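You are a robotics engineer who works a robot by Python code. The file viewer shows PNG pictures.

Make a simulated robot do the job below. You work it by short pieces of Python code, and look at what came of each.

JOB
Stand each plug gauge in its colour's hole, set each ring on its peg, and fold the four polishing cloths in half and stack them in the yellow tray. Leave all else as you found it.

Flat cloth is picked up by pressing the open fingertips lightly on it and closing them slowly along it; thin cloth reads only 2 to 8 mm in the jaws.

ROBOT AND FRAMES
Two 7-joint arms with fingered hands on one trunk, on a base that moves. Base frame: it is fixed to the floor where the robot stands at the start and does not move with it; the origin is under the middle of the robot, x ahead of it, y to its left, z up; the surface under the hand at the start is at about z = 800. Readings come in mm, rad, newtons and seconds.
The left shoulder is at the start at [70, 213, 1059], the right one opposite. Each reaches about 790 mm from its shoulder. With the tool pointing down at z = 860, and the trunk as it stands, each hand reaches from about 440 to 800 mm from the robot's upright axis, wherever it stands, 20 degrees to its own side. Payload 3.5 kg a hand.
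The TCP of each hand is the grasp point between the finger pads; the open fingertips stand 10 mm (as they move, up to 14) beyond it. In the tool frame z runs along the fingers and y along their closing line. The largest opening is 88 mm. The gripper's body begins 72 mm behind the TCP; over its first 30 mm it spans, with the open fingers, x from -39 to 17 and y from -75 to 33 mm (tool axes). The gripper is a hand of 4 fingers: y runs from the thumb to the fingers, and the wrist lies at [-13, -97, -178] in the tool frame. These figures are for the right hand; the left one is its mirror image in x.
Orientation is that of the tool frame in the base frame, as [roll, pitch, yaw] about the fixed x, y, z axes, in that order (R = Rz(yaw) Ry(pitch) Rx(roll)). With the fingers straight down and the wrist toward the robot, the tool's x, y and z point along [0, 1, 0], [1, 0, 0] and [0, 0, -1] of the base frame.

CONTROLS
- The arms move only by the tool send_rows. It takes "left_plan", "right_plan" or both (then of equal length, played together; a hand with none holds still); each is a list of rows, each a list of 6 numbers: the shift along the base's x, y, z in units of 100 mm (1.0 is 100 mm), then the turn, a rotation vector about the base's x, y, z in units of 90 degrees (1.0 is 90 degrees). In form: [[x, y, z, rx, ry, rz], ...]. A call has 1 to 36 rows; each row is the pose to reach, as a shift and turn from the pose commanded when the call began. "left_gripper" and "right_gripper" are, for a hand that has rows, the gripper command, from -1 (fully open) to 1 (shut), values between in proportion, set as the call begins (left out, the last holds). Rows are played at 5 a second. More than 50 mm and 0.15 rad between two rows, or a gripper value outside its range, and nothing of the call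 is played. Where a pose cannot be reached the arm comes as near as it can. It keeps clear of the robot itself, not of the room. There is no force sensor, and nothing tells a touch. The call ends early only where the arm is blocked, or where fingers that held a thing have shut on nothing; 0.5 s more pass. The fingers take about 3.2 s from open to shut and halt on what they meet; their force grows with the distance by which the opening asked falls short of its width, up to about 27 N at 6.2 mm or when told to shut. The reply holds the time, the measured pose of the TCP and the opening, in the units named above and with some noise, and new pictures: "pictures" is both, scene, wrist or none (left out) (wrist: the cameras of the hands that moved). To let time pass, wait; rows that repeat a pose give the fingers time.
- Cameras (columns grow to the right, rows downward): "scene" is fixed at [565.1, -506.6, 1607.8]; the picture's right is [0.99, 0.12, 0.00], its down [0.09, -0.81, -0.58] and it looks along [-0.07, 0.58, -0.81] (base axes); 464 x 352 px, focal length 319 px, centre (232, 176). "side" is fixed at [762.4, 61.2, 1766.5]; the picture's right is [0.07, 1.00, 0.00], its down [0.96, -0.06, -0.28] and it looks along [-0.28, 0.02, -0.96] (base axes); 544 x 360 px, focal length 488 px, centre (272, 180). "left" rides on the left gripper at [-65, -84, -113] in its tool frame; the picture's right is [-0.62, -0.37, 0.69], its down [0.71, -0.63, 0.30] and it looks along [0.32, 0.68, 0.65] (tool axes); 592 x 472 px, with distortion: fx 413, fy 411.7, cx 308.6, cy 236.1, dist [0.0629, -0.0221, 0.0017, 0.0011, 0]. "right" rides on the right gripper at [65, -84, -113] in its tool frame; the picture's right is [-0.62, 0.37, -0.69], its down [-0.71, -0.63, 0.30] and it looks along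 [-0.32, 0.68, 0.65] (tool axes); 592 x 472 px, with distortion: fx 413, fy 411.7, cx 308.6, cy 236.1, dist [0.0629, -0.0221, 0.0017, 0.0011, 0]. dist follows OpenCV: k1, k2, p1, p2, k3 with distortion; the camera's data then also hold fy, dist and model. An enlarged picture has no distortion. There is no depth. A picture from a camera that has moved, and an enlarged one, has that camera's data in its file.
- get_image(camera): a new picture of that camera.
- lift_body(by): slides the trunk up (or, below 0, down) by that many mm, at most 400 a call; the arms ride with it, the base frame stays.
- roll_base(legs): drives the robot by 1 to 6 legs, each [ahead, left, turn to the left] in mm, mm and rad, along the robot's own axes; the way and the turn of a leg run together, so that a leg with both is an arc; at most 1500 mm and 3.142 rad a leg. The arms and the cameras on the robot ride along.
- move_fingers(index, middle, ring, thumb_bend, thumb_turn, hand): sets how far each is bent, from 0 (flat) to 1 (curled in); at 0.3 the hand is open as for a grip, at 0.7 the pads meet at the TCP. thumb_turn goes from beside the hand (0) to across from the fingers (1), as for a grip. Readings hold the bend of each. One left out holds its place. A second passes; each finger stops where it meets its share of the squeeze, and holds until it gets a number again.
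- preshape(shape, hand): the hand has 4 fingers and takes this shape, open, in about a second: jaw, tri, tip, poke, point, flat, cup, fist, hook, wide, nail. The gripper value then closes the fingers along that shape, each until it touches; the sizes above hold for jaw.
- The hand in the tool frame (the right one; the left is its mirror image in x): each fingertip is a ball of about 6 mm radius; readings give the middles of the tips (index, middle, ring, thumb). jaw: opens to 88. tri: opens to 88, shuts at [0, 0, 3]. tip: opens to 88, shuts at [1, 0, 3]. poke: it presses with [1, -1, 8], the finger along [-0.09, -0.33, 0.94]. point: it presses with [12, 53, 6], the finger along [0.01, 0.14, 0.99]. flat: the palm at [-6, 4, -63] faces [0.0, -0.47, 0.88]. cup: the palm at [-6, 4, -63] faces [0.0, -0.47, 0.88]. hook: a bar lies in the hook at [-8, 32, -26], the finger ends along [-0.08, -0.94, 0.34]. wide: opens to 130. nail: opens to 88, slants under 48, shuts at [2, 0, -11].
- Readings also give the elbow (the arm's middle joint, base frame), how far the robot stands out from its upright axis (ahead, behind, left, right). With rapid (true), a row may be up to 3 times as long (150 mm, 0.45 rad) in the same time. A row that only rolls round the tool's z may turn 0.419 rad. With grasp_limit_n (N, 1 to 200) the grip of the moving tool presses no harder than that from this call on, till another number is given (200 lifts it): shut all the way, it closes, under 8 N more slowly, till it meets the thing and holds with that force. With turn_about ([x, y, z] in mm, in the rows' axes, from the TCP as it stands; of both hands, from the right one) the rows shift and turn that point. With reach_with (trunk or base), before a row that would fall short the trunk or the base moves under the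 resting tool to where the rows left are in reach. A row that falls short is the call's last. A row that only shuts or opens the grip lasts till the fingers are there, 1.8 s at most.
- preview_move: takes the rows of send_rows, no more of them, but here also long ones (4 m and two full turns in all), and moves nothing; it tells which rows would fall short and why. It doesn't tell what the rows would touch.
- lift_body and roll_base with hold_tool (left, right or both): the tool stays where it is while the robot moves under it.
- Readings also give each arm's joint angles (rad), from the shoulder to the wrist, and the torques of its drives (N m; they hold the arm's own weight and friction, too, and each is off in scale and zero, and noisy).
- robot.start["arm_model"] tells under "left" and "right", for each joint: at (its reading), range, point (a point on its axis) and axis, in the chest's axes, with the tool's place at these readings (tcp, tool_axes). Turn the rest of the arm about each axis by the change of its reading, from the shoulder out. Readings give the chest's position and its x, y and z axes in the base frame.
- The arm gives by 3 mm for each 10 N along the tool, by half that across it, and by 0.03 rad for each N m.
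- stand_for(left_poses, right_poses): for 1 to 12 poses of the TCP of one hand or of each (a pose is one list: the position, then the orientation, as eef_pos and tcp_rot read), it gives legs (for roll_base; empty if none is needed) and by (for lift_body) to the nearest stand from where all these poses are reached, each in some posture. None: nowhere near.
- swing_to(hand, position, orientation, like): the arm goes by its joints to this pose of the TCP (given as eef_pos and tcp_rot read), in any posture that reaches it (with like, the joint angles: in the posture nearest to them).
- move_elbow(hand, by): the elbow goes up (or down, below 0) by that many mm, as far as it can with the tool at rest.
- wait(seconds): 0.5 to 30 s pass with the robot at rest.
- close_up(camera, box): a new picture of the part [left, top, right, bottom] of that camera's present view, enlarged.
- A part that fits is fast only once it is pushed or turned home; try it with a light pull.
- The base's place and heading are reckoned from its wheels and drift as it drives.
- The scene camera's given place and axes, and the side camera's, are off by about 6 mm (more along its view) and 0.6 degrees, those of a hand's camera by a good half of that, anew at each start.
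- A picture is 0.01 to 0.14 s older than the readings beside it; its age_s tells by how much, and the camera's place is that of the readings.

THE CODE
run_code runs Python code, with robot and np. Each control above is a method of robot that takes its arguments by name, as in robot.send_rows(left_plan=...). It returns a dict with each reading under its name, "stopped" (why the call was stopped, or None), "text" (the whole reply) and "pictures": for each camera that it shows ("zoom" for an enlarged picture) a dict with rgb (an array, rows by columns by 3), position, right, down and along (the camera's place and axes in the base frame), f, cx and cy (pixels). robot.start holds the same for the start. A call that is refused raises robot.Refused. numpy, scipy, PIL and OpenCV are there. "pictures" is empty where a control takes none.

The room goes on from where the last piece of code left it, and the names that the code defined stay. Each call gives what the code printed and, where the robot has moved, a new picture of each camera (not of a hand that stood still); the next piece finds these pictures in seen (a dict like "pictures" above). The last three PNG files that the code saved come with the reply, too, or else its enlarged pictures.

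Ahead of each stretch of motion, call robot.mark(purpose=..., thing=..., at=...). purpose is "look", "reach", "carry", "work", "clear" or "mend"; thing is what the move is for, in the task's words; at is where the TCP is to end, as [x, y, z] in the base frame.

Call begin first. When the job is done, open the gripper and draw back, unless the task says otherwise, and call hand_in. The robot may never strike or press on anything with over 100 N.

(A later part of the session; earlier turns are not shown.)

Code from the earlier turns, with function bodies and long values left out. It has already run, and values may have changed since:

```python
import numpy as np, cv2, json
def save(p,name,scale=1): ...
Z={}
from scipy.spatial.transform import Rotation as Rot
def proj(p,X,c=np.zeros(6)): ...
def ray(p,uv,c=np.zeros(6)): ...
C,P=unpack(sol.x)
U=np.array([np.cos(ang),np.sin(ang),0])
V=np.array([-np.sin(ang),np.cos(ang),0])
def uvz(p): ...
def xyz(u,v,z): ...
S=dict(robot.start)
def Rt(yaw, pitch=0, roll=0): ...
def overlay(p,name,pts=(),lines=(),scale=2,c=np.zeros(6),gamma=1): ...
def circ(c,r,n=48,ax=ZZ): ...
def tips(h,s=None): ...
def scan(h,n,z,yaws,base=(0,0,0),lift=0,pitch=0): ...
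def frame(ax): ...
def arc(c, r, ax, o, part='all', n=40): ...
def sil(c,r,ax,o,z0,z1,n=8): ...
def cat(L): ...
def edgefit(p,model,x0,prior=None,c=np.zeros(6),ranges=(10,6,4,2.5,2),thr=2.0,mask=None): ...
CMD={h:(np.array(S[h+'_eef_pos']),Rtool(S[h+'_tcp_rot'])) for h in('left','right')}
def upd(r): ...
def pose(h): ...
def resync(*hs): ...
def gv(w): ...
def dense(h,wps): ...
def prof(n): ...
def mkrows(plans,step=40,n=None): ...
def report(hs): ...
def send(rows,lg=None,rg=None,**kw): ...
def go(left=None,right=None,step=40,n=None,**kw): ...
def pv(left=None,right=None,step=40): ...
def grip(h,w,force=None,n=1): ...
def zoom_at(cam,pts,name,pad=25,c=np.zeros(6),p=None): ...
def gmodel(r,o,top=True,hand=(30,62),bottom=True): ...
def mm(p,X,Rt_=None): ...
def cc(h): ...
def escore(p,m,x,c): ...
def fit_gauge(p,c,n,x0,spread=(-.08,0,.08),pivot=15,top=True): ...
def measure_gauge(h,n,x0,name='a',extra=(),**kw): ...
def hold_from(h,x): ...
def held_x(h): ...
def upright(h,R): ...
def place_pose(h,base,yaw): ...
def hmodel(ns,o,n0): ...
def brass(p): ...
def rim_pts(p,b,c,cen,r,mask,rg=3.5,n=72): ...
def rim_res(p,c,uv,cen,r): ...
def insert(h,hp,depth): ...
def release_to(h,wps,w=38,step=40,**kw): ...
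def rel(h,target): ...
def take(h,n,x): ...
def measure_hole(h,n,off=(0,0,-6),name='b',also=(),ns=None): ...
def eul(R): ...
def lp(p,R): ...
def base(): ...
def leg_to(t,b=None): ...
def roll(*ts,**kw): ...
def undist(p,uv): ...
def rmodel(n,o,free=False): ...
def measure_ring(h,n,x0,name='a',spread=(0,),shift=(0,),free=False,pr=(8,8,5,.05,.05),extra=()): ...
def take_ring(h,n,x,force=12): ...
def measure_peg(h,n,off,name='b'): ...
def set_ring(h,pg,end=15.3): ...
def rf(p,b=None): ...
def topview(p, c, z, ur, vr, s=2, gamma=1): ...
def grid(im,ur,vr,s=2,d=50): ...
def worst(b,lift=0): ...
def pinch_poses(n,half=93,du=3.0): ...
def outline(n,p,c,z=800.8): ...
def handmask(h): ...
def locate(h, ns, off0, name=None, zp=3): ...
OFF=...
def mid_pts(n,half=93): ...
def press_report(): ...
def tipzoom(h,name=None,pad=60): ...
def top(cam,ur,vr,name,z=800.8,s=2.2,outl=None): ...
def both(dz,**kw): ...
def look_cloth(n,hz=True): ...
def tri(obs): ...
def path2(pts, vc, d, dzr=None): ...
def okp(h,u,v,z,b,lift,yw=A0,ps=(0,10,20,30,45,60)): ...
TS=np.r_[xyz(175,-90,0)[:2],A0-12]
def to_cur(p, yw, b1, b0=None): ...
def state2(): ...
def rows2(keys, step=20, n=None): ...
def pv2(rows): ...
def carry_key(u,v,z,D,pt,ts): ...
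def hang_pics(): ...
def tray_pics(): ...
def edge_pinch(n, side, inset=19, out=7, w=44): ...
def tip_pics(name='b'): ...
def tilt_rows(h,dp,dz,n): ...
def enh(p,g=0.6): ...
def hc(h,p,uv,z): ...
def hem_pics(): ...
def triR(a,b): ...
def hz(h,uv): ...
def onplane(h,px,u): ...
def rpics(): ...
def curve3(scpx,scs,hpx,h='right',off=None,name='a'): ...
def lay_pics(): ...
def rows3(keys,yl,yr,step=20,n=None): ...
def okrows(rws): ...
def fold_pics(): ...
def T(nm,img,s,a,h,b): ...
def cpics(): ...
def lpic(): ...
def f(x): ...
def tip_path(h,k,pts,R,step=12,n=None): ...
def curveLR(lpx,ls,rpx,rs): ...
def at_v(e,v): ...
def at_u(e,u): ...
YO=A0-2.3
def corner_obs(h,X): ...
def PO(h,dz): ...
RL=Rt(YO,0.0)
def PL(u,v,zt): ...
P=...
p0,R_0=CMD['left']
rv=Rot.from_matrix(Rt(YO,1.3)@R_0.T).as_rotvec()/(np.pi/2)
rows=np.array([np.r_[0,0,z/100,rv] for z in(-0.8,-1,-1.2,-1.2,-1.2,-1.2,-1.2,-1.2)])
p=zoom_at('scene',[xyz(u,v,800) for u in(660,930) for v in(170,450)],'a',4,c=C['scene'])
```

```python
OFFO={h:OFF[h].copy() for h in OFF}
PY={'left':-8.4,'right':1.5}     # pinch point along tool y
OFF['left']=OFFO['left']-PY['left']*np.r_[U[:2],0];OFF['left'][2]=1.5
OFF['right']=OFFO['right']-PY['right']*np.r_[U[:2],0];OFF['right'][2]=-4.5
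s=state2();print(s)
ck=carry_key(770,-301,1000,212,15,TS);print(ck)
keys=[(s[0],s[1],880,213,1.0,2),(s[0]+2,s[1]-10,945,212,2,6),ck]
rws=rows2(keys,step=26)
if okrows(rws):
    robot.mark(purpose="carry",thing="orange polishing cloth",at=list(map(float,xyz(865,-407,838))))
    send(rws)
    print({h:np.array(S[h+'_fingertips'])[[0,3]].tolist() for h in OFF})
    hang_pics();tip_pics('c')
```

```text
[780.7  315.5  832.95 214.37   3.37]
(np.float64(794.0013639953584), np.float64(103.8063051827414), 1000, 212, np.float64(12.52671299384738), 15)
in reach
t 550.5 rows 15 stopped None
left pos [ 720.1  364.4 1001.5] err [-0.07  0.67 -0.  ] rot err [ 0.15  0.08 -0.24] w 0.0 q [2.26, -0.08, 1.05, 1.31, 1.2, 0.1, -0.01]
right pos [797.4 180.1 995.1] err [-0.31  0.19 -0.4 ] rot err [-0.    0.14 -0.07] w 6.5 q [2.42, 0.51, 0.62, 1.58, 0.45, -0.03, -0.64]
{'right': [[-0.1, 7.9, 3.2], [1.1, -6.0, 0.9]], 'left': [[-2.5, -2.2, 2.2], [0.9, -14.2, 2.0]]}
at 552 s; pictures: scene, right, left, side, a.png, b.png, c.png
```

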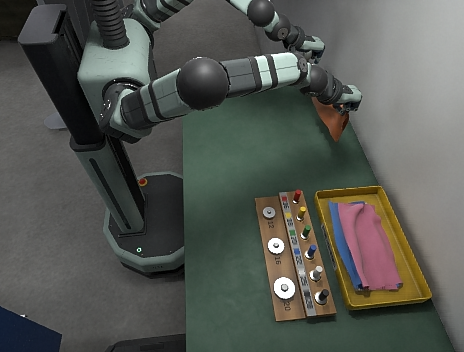

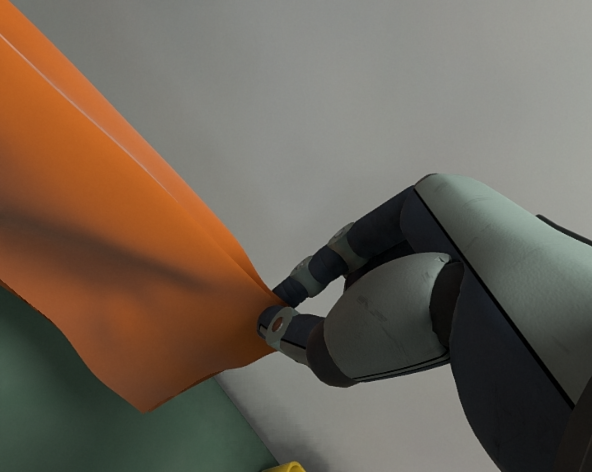

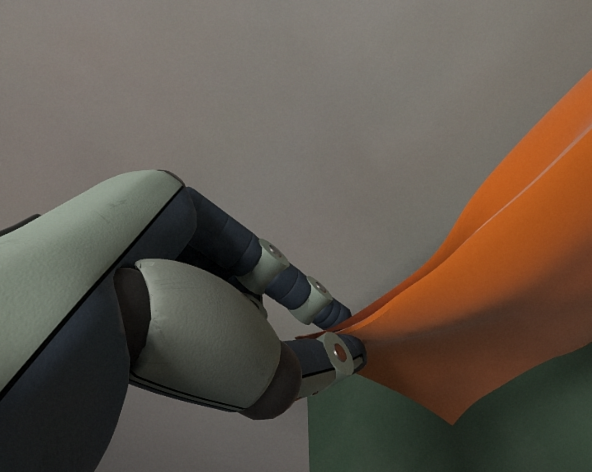

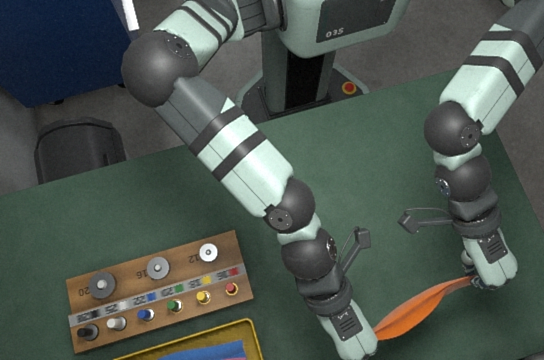

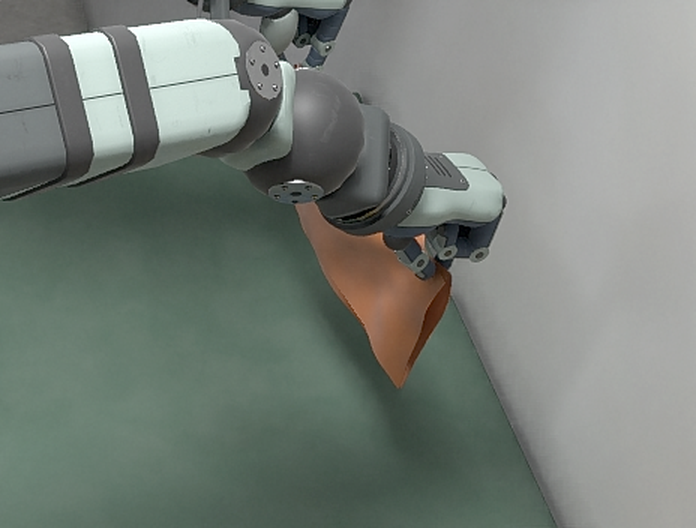

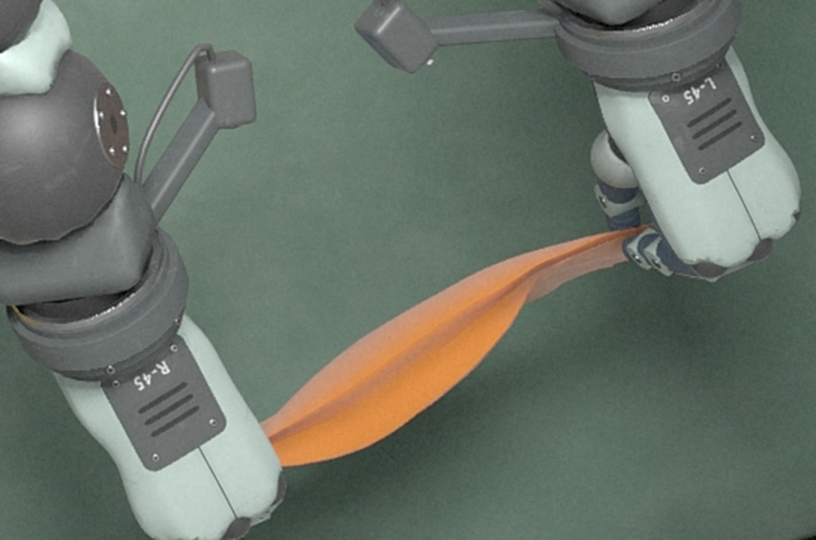

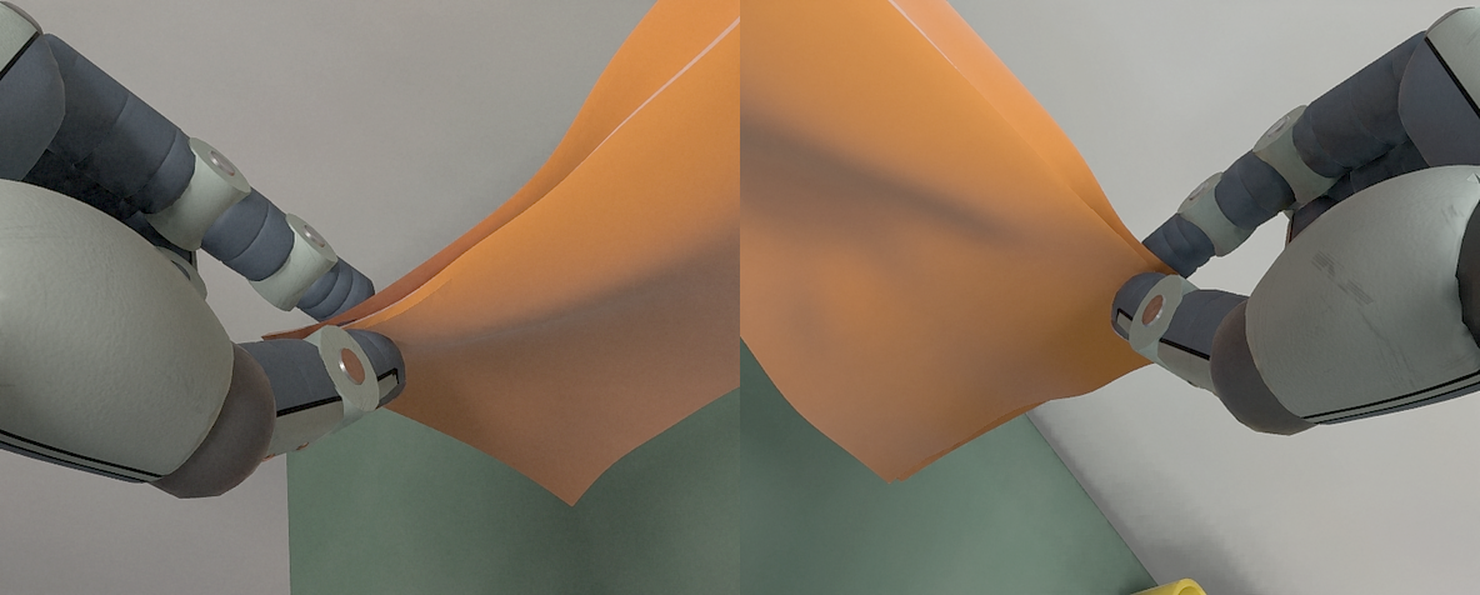

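```python
print(base(),TS,state2())
robot.mark(purpose="carry",thing="orange polishing cloth",at=list(map(float,xyz(865,-407,838))))
roll(tuple(TS))
print(state2(),{h:np.array(S[h+'_fingertips'])[[0,3]].tolist() for h in OFF})
hang_pics()
ims=[]
for h in('left','right'):
    p=robot.close_up(camera=h,box=[0,0,592,472])['pictures']['zoom'];Z[h]=p;ims.append((p['rgb']/255.)**0.6*255)
save(np.hstack(ims),'c.png',1.25)
```

```text
[123.   213.5   13.41] [190.66 -48.72   0.88] [ 794.    103.81 1000.    212.     12.53]
legs [[34.59, -269.14, -0.22]] took 3.9 stopped None base [186.8 -44.9   0.4]
left pos [ 805.7  -34.4 1001.8] err [0. 0. 0.] rot err [0. 0. 0.] w 0.0 q [2.26, -0.09, 1.05, 1.3, 1.2, 0.1, -0.01]
right pos [ 839.9 -230.5  994.4] err [0. 0. 0.] rot err [0. 0. 0.] w 6.4 q [2.41, 0.51, 0.62, 1.57, 0.45, -0.03, -0.64]
[ 766.13 -304.53  999.6   209.26    0.27] {'right': [[-0.1, 7.9, 3.2], [1.1, -6.0, 0.9]], 'left': [[-2.5, -2.2, 2.2], [0.9, -14.2, 2.0]]}
at 555 s; pictures: scene, right, left, side, a.png, b.png, c.png
```

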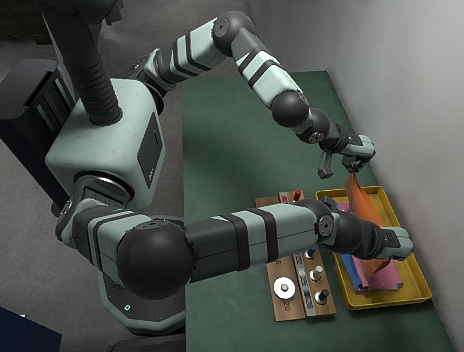

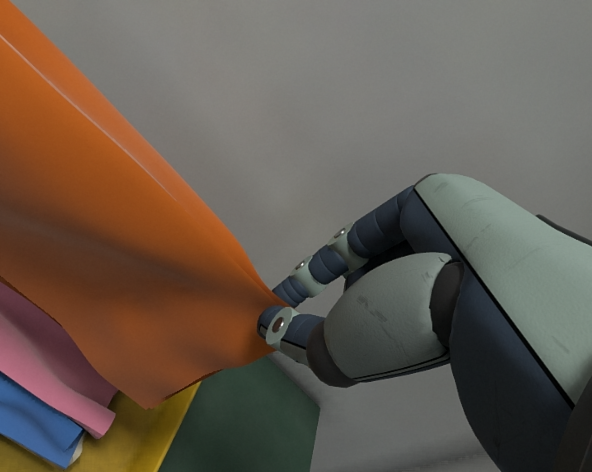

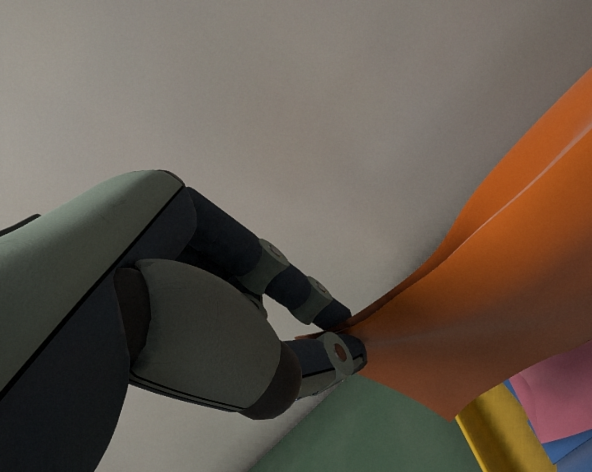

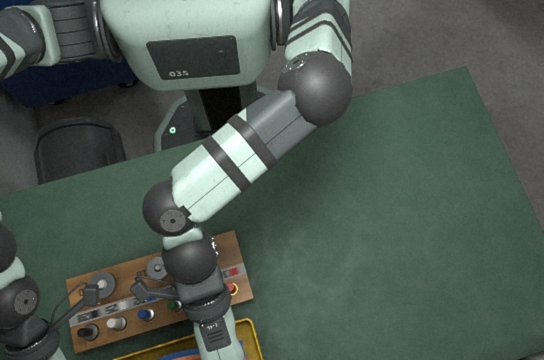

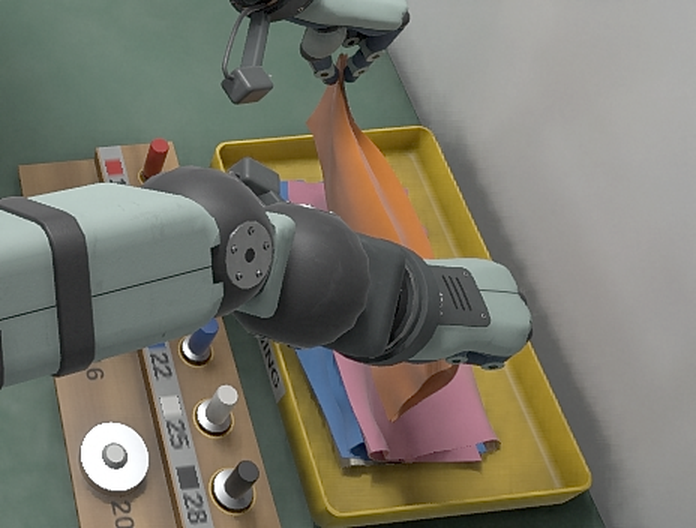

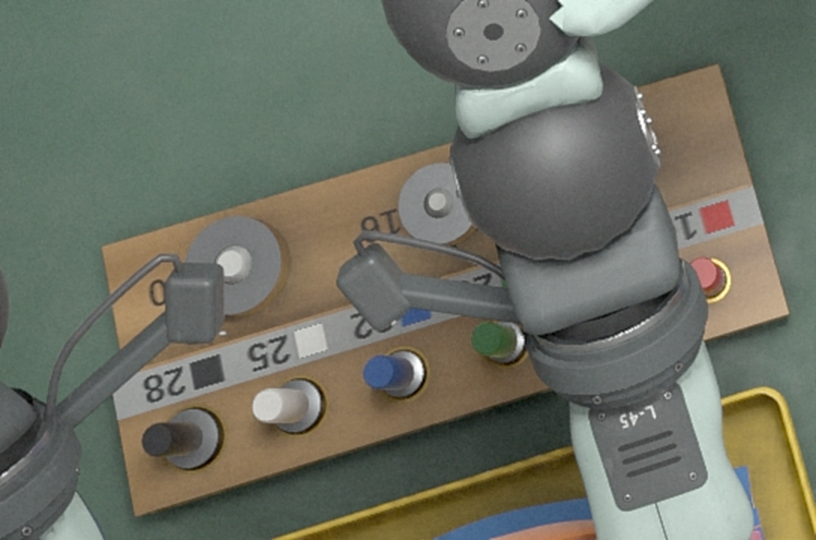

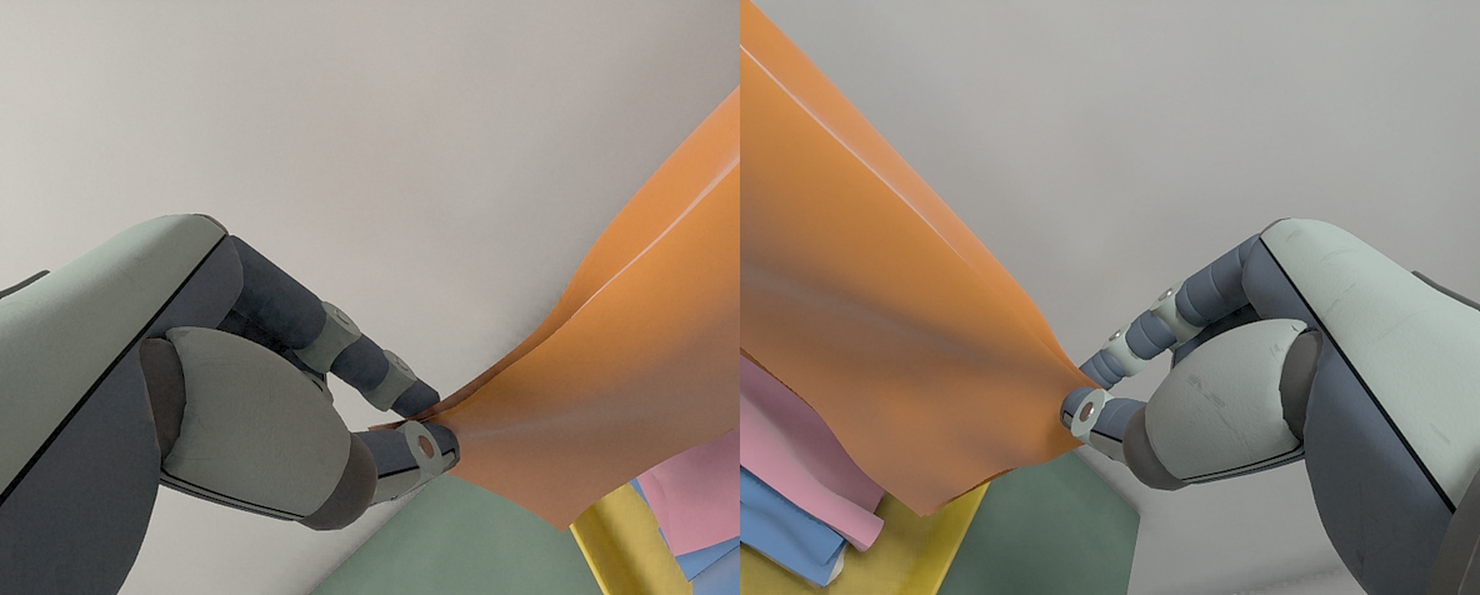

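```python
def uv2(a): return np.r_[a[0]*U[:2]+a[1]*V[:2],a[2]]
OT={'left':uv2((-5,-17,-4)),'right':uv2((-2.3,-10.8,-5))}
ims=[]
for h in('left','right'):
    p=robot.close_up(camera=h,box=[296,300,592,472] if h=='left' else [0,300,296,472])['pictures']['zoom'];Z[h]=p
    im=np.ascontiguousarray(((p['rgb']/255.)**0.6*255).astype(np.uint8))
    for v in(-149,-461):
        pts=np.array([xyz(u,v,839)+OT[h] for u in np.arange(735,925,5)])
        for q in proj(p,pts,cc(h)): cv2.circle(im,(int(q[0]),int(q[1])),1,(255,0,0),-1)
    ims.append(im);print(im.shape)
save(np.hstack(ims),'b.png',1.25)
ims=[]
for h in('left','right'):
    T=tips(h)-OT[h];print(h,[np.round(uvz(t),1).tolist() for t in T[[0,3]]])
    p=zoom_at('scene',[T[0]+d for d in([-45,-40,-100],[45,40,30])],h+'s',2,c=C['scene'])
    im=np.ascontiguousarray(enh(p).astype(np.uint8))
    for q in proj(p,T[[0,3]],C['scene']): cv2.circle(im,(int(q[0]),int(q[1])),3,(255,0,0),-1)
    save(im,'s'+h+'.png',1.5);print(im.shape)
```

```text
(476, 592, 3)
(476, 592, 3)
left [[781.2, -198.6, 1003.1], [769.6, -195.0, 1000.2]]
(352, 464, 3)
right [[778.1, -401.3, 998.3], [764.1, -400.0, 997.0]]
(352, 464, 3)
at 555 s; pictures: b.png, sleft.png, sright.png
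```

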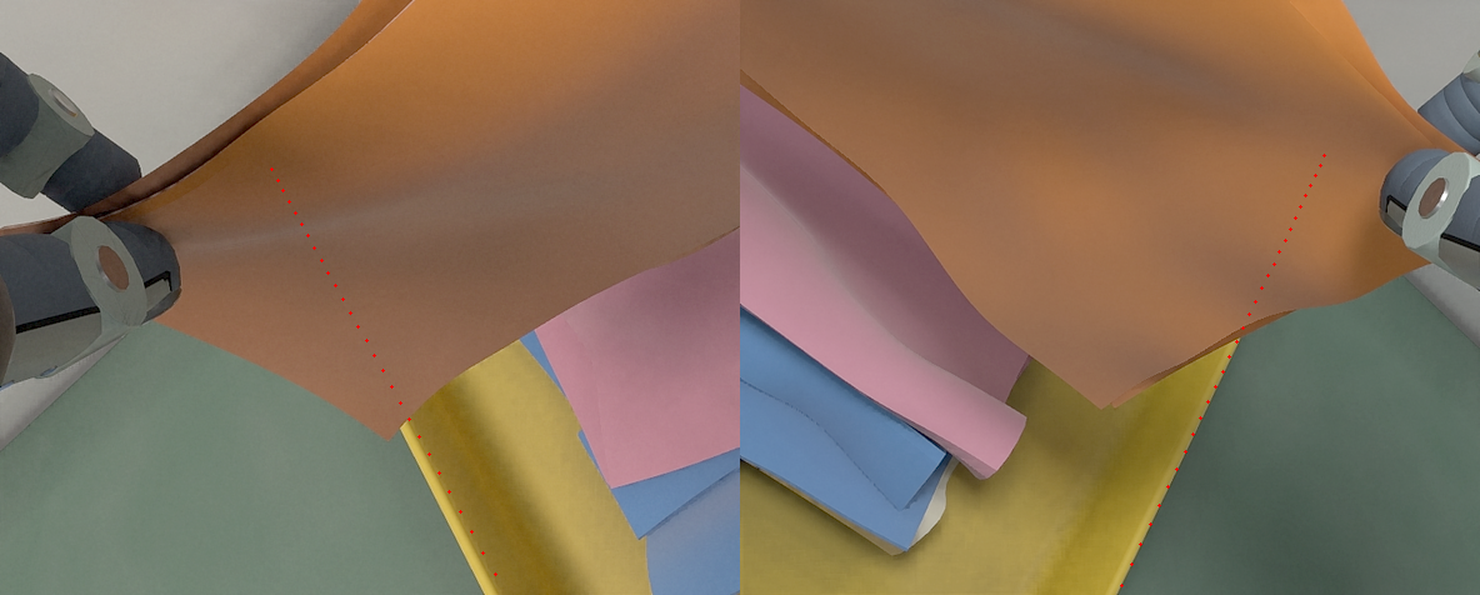

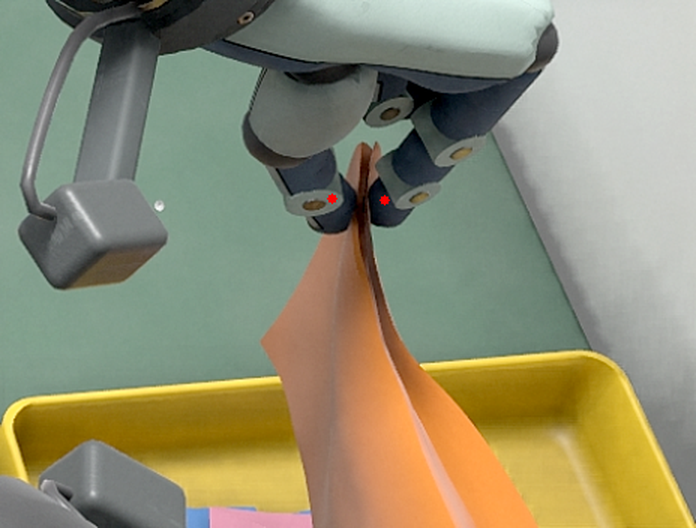

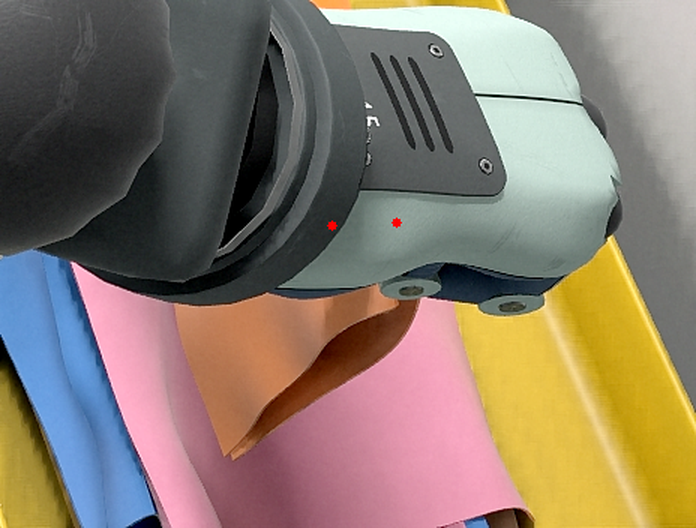

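```python
def tri2(h,uvh,ps,uvs,off):
    c=cc(h).copy();o,d=ray(Z[h],np.array(uvh,float),c);o=o-off;d=d/np.linalg.norm(d)
    o2,d2=ray(ps,np.array(uvs,float),C['scene']);d2=d2/np.linalg.norm(d2)
    A=np.zeros((3,3));b=np.zeros(3)
    for oo,dd in((o,d),(o2,d2)):
        M=np.eye(3)-np.outer(dd,dd);A+=M;b+=M@oo
    X=np.linalg.solve(A,b);return np.round(uvz(X),1),round(float(np.linalg.norm(np.cross(X-o,d))),1)
OT={'left':uv2((-5,-14.5,-3)),'right':uv2((-2.3,-10,-5))}
print('left near corner',tri2('left',(388/1.25,441/1.25),Z['lefts'],(261/1.5,343/1.5),OT['left']))
print('right near corner',tri2('right',(362/1.25,409/1.25),Z['rights'],(222/1.5,456/1.5),OT['right']))
print('right far corner',tri2('right',(373/1.25,408/1.25),Z['rights'],(232/1.5,460/1.5),OT['right']))
for h in OFF:
    OFF[h]=OT[h]-PY[h]*np.r_[U[:2],0]
print(state2(),{h:np.round(uvz(CMD[h][0]-OFF[h]),1) for h in OFF})
```

```text
left near corner (array([ 787.5, -172.4,  900.1]), 0.2)
right near corner (array([ 772.7, -415.9,  887.5]), 0.2)
right far corner (array([ 774.1, -417.5,  888.5]), 0.1)
[ 772.77 -300.28 1002.1   203.31   -0.89] {'right': array([ 771.2, -401.9,  999.4]), 'left': array([ 774.4, -198.6, 1004.8])}
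at 555 s; pictures: none, as the robot has not moved
```

```python
full=[(762,-305,965,208,0,14,-3),(758,-308,938,211,0,12,-6),(785,-308,926,211,0,11,-6),(815,-308,901,211,0,10,-6),(845,-308,873,211,0,10,-4),(866,-308,850,211,0,9,0),(871,-308,840,211,0,8,3)]
for pt in(4,6,8):
    k=[f[:5]+(min(f[5],pt) if f[2]<880 else f[5],f[6]) for f in full];print(pt,end=' ');okrows(rows2(k,step=20))
rws=rows2(full[:3],step=14)
if okrows(rws):
    send(rws)
    print({h:np.array(S[h+'_fingertips'])[[0,3]].tolist() for h in OFF})
    lay_pics()
```

```text
4 in reach
6 in reach
8 in reach
in reach
t 556.9 rows 10 stopped None
left pos [816.7 -35.2 920.1] err [-0.23  0.59  0.1 ] rot err [ 0.16 -0.18  0.14] w 0.0 q [2.1, -0.12, 0.97, 1.25, 1.12, 0.14, 0.02]
right pos [ 855.7 -237.5  924.7] err [-0.25  1.2   0.7 ] rot err [ 0.13 -0.06  0.02] w 6.4 q [2.25, 0.48, 0.58, 1.48, 0.36, -0.03, -0.67]
{'right': [[-0.1, 7.9, 3.2], [1.1, -6.0, 0.9]], 'left': [[-2.5, -2.2, 2.2], [0.9, -14.2, 2.0]]}
at 557 s; pictures: scene, right, left, side, a.png, b.png
```

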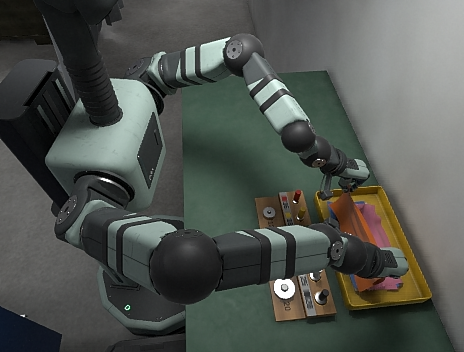

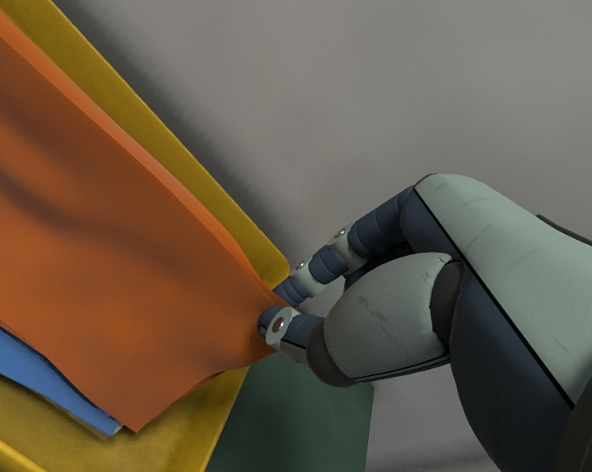

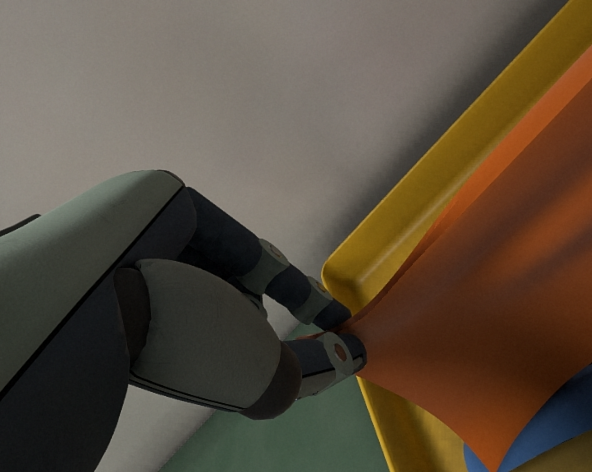

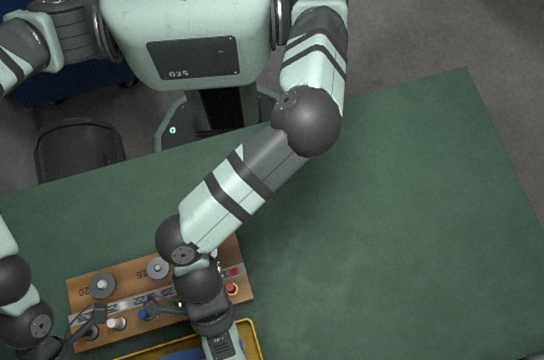

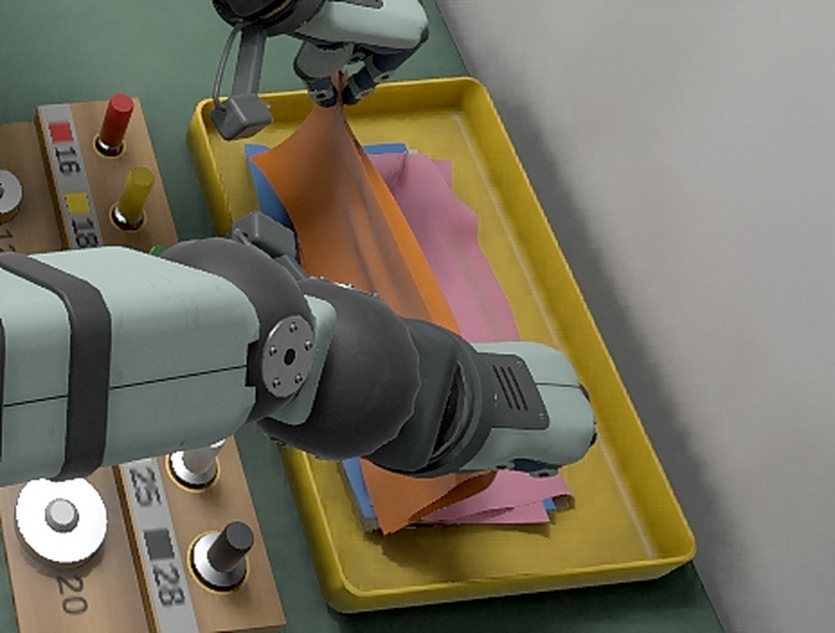

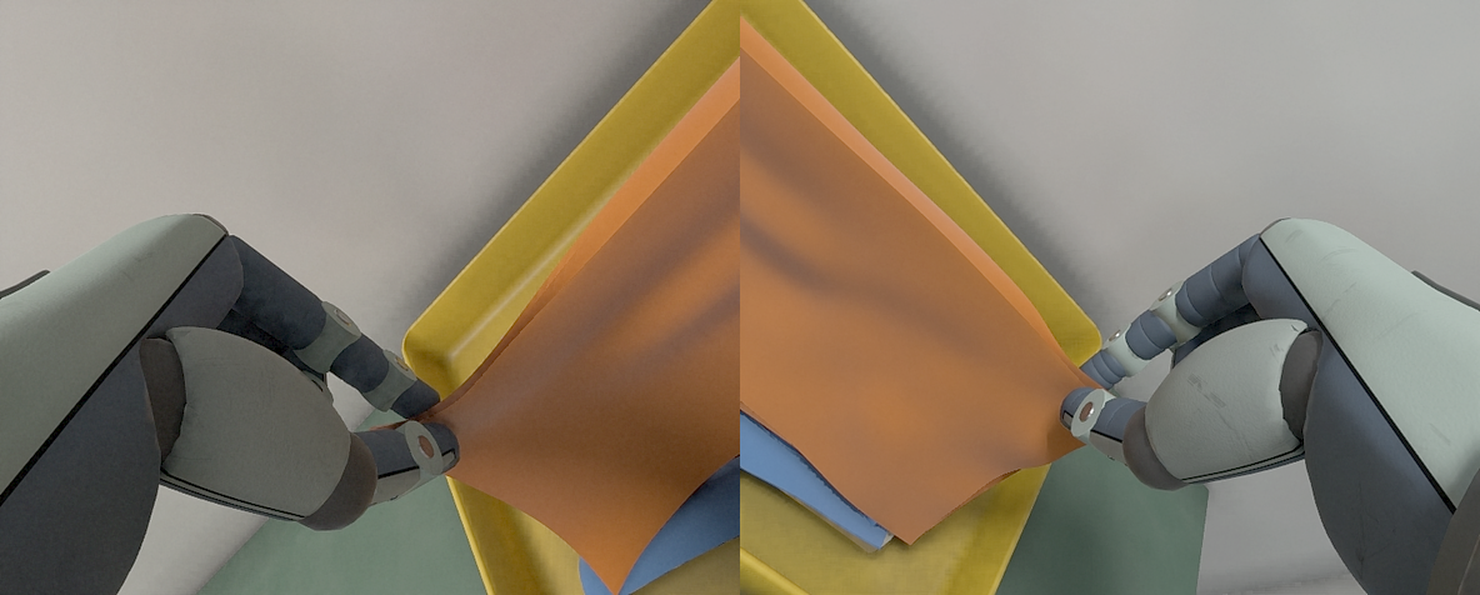

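```python
p=zoom_at('scene',[xyz(u,v,z) for u in(735,850) for v in(-160,-270) for z in(810,930)],'a',2,c=C['scene']);save(enh(p,0.7),'a.png',2)
p=zoom_at('scene',[xyz(u,v,z) for u in(745,850) for v in(-380,-445) for z in(810,880)],'b',2,c=C['scene']);save(enh(p,0.7),'b.png',2)
p=robot.close_up(camera='left',box=[330,290,592,472])['pictures']['zoom'];Z['left']=p;save(enh(p),'c.png',1.6)
```

```text
at 557 s; pictures: a.png, b.png, c.png
```

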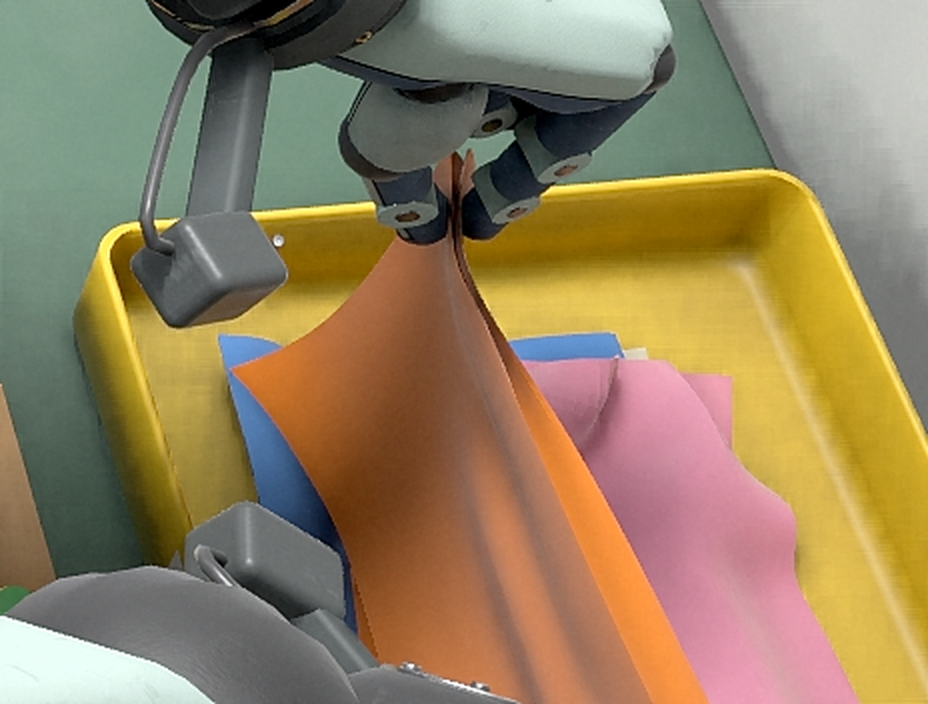

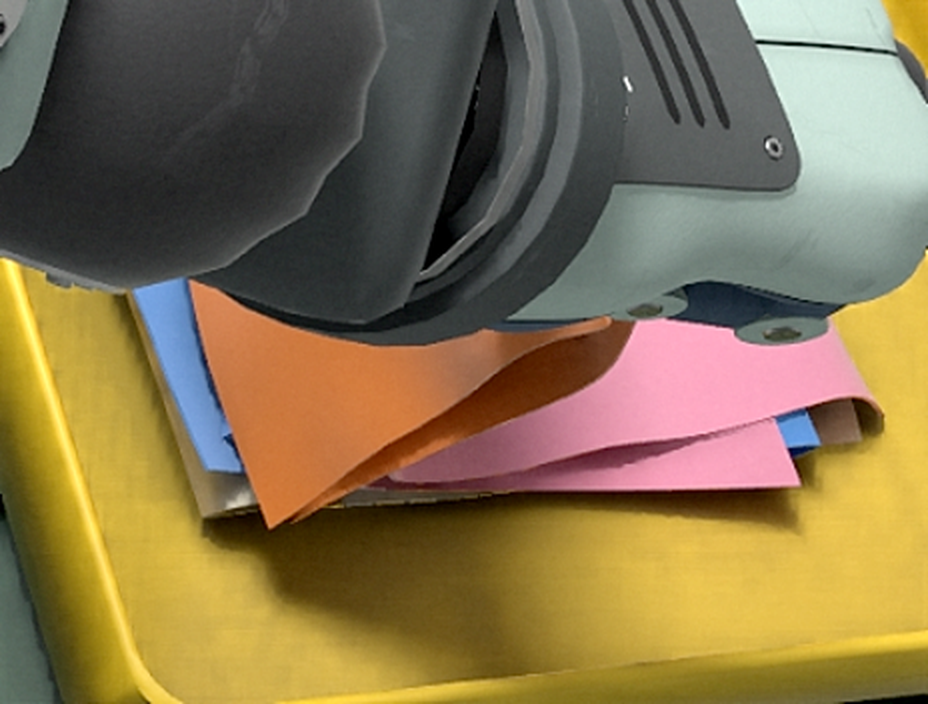

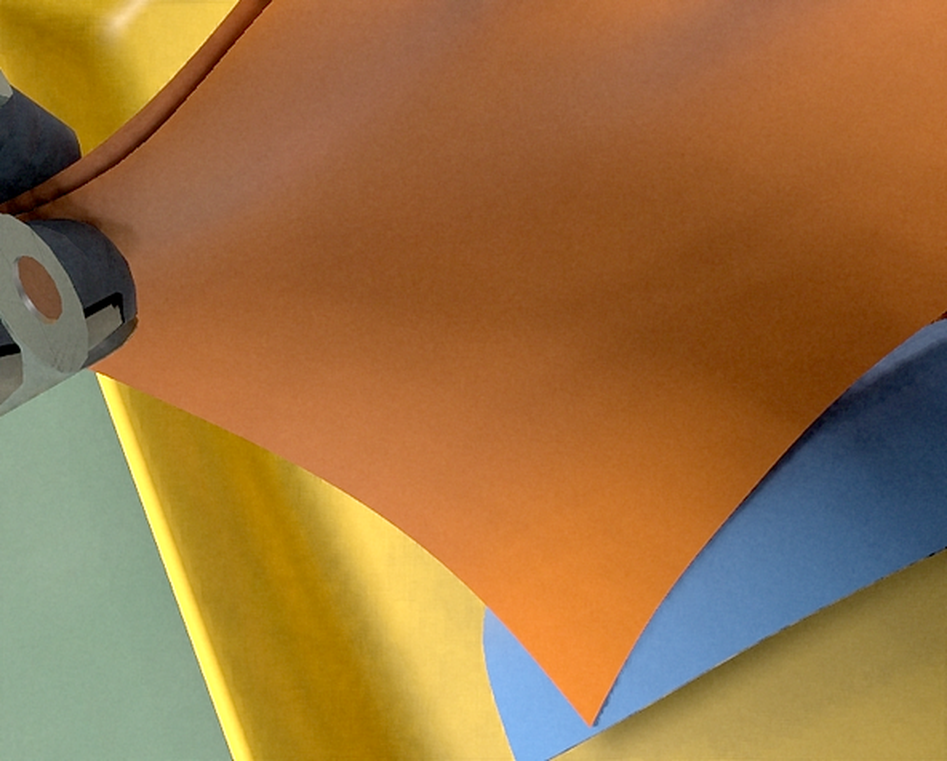

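```python
keys=[(815,-307,902,211,0,9,-5),(845,-306,874,211,0,7,-3),(866,-306,851,211,0,5,0)]
rws=rows2(keys,step=14)
if okrows(rws):
    send(rws)
    print({h:np.array(S[h+'_fingertips'])[[0,3]].tolist() for h in OFF})
    lay_pics()
```

```text
in reach
t 560.1 rows 11 stopped None
left pos [897.4 -15.9 848.4] err [ 1.95 -0.12  0.4 ] rot err [ 0.04 -0.19 -0.15] w 0.0 q [1.74, -0.32, 0.69, 0.45, 0.9, -0.22, -0.31]
right pos [ 934.8 -217.5  846.2] err [0.34 1.19 0.2 ] rot err [ 0.07 -0.3   0.25] w 6.4 q [1.83, 0.18, 0.56, 0.75, 0.3, -0.36, -0.68]
{'right': [[-0.1, 7.9, 3.2], [1.1, -6.0, 0.9]], 'left': [[-2.5, -2.2, 2.2], [0.9, -14.2, 2.0]]}
at 560 s; pictures: scene, right, left, side, a.png, b.png
```

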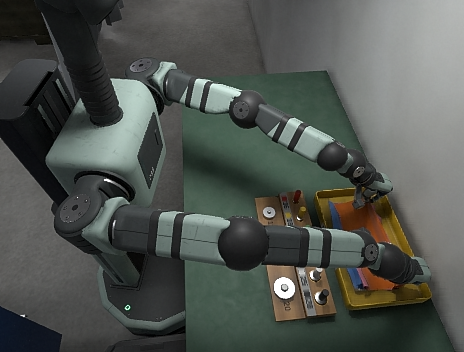

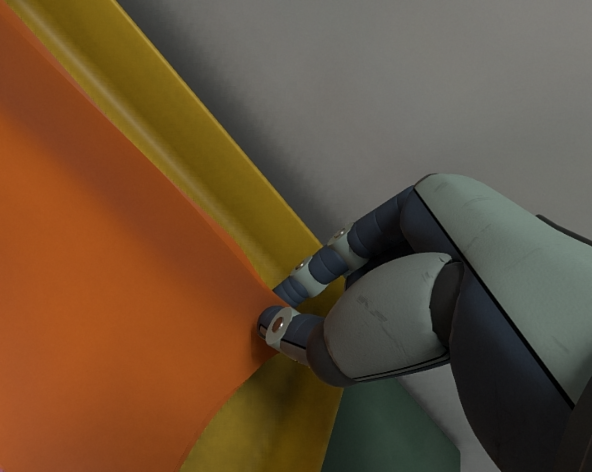

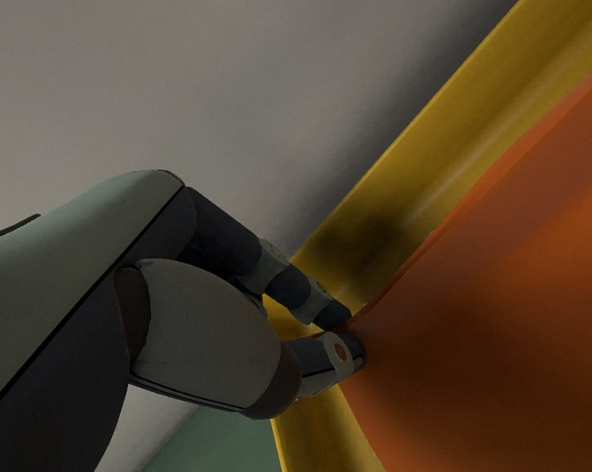

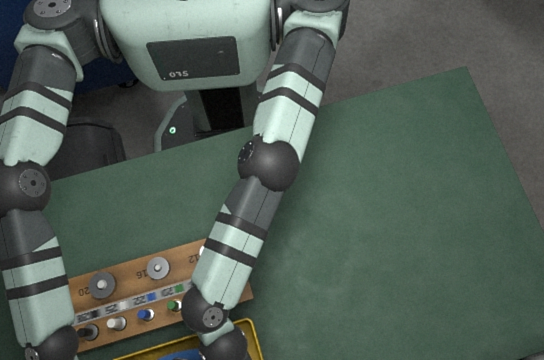

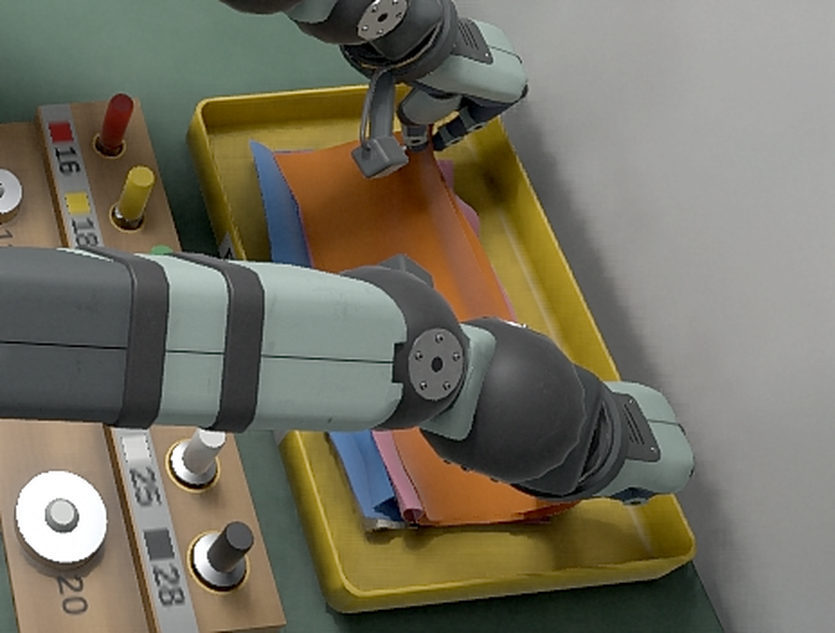

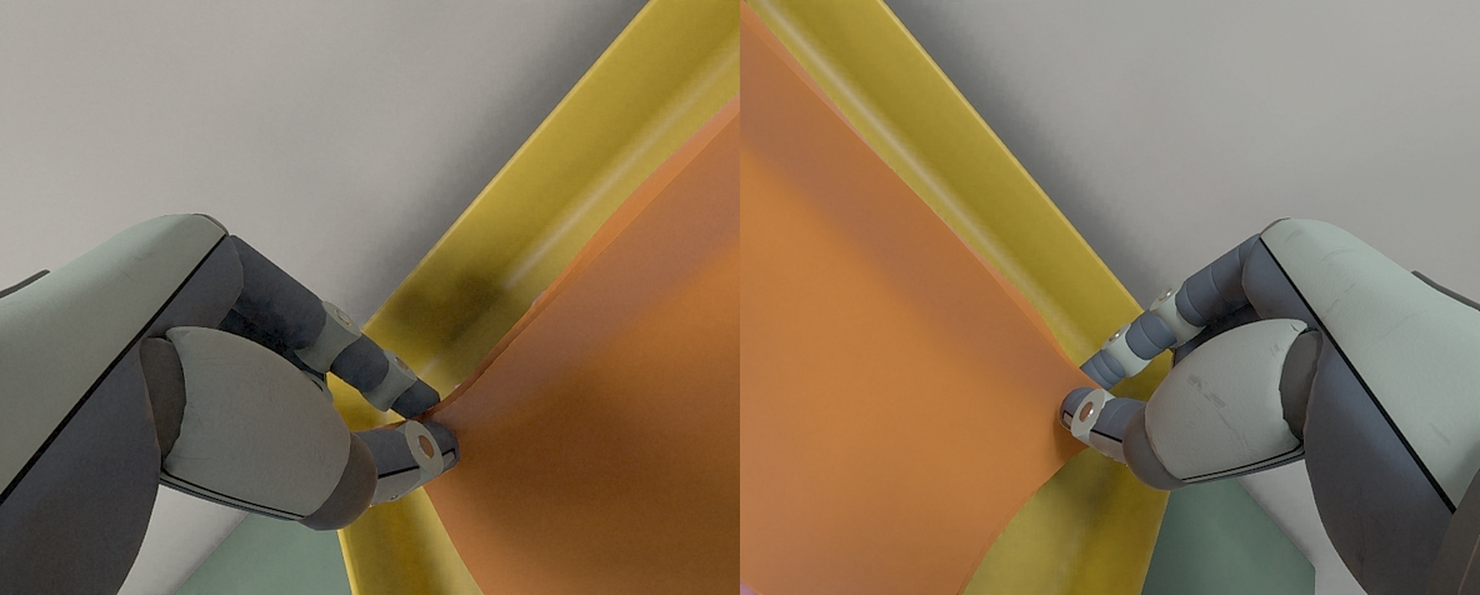

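```python
p=zoom_at('scene',[xyz(u,v,z) for u in(745,900) for v in(-160,-270) for z in(810,870)],'a',2,c=C['scene']);save(enh(p,0.7),'a.png',2)
p=zoom_at('scene',[xyz(u,v,z) for u in(755,890) for v in(-380,-445) for z in(810,850)],'b',2,c=C['scene']);save(enh(p,0.7),'b.png',2)
top('scene',(720,940),(-470,-140),'c',z=828,s=2.8)
```

```text
at 560 s; pictures: a.png, b.png, c.png
```

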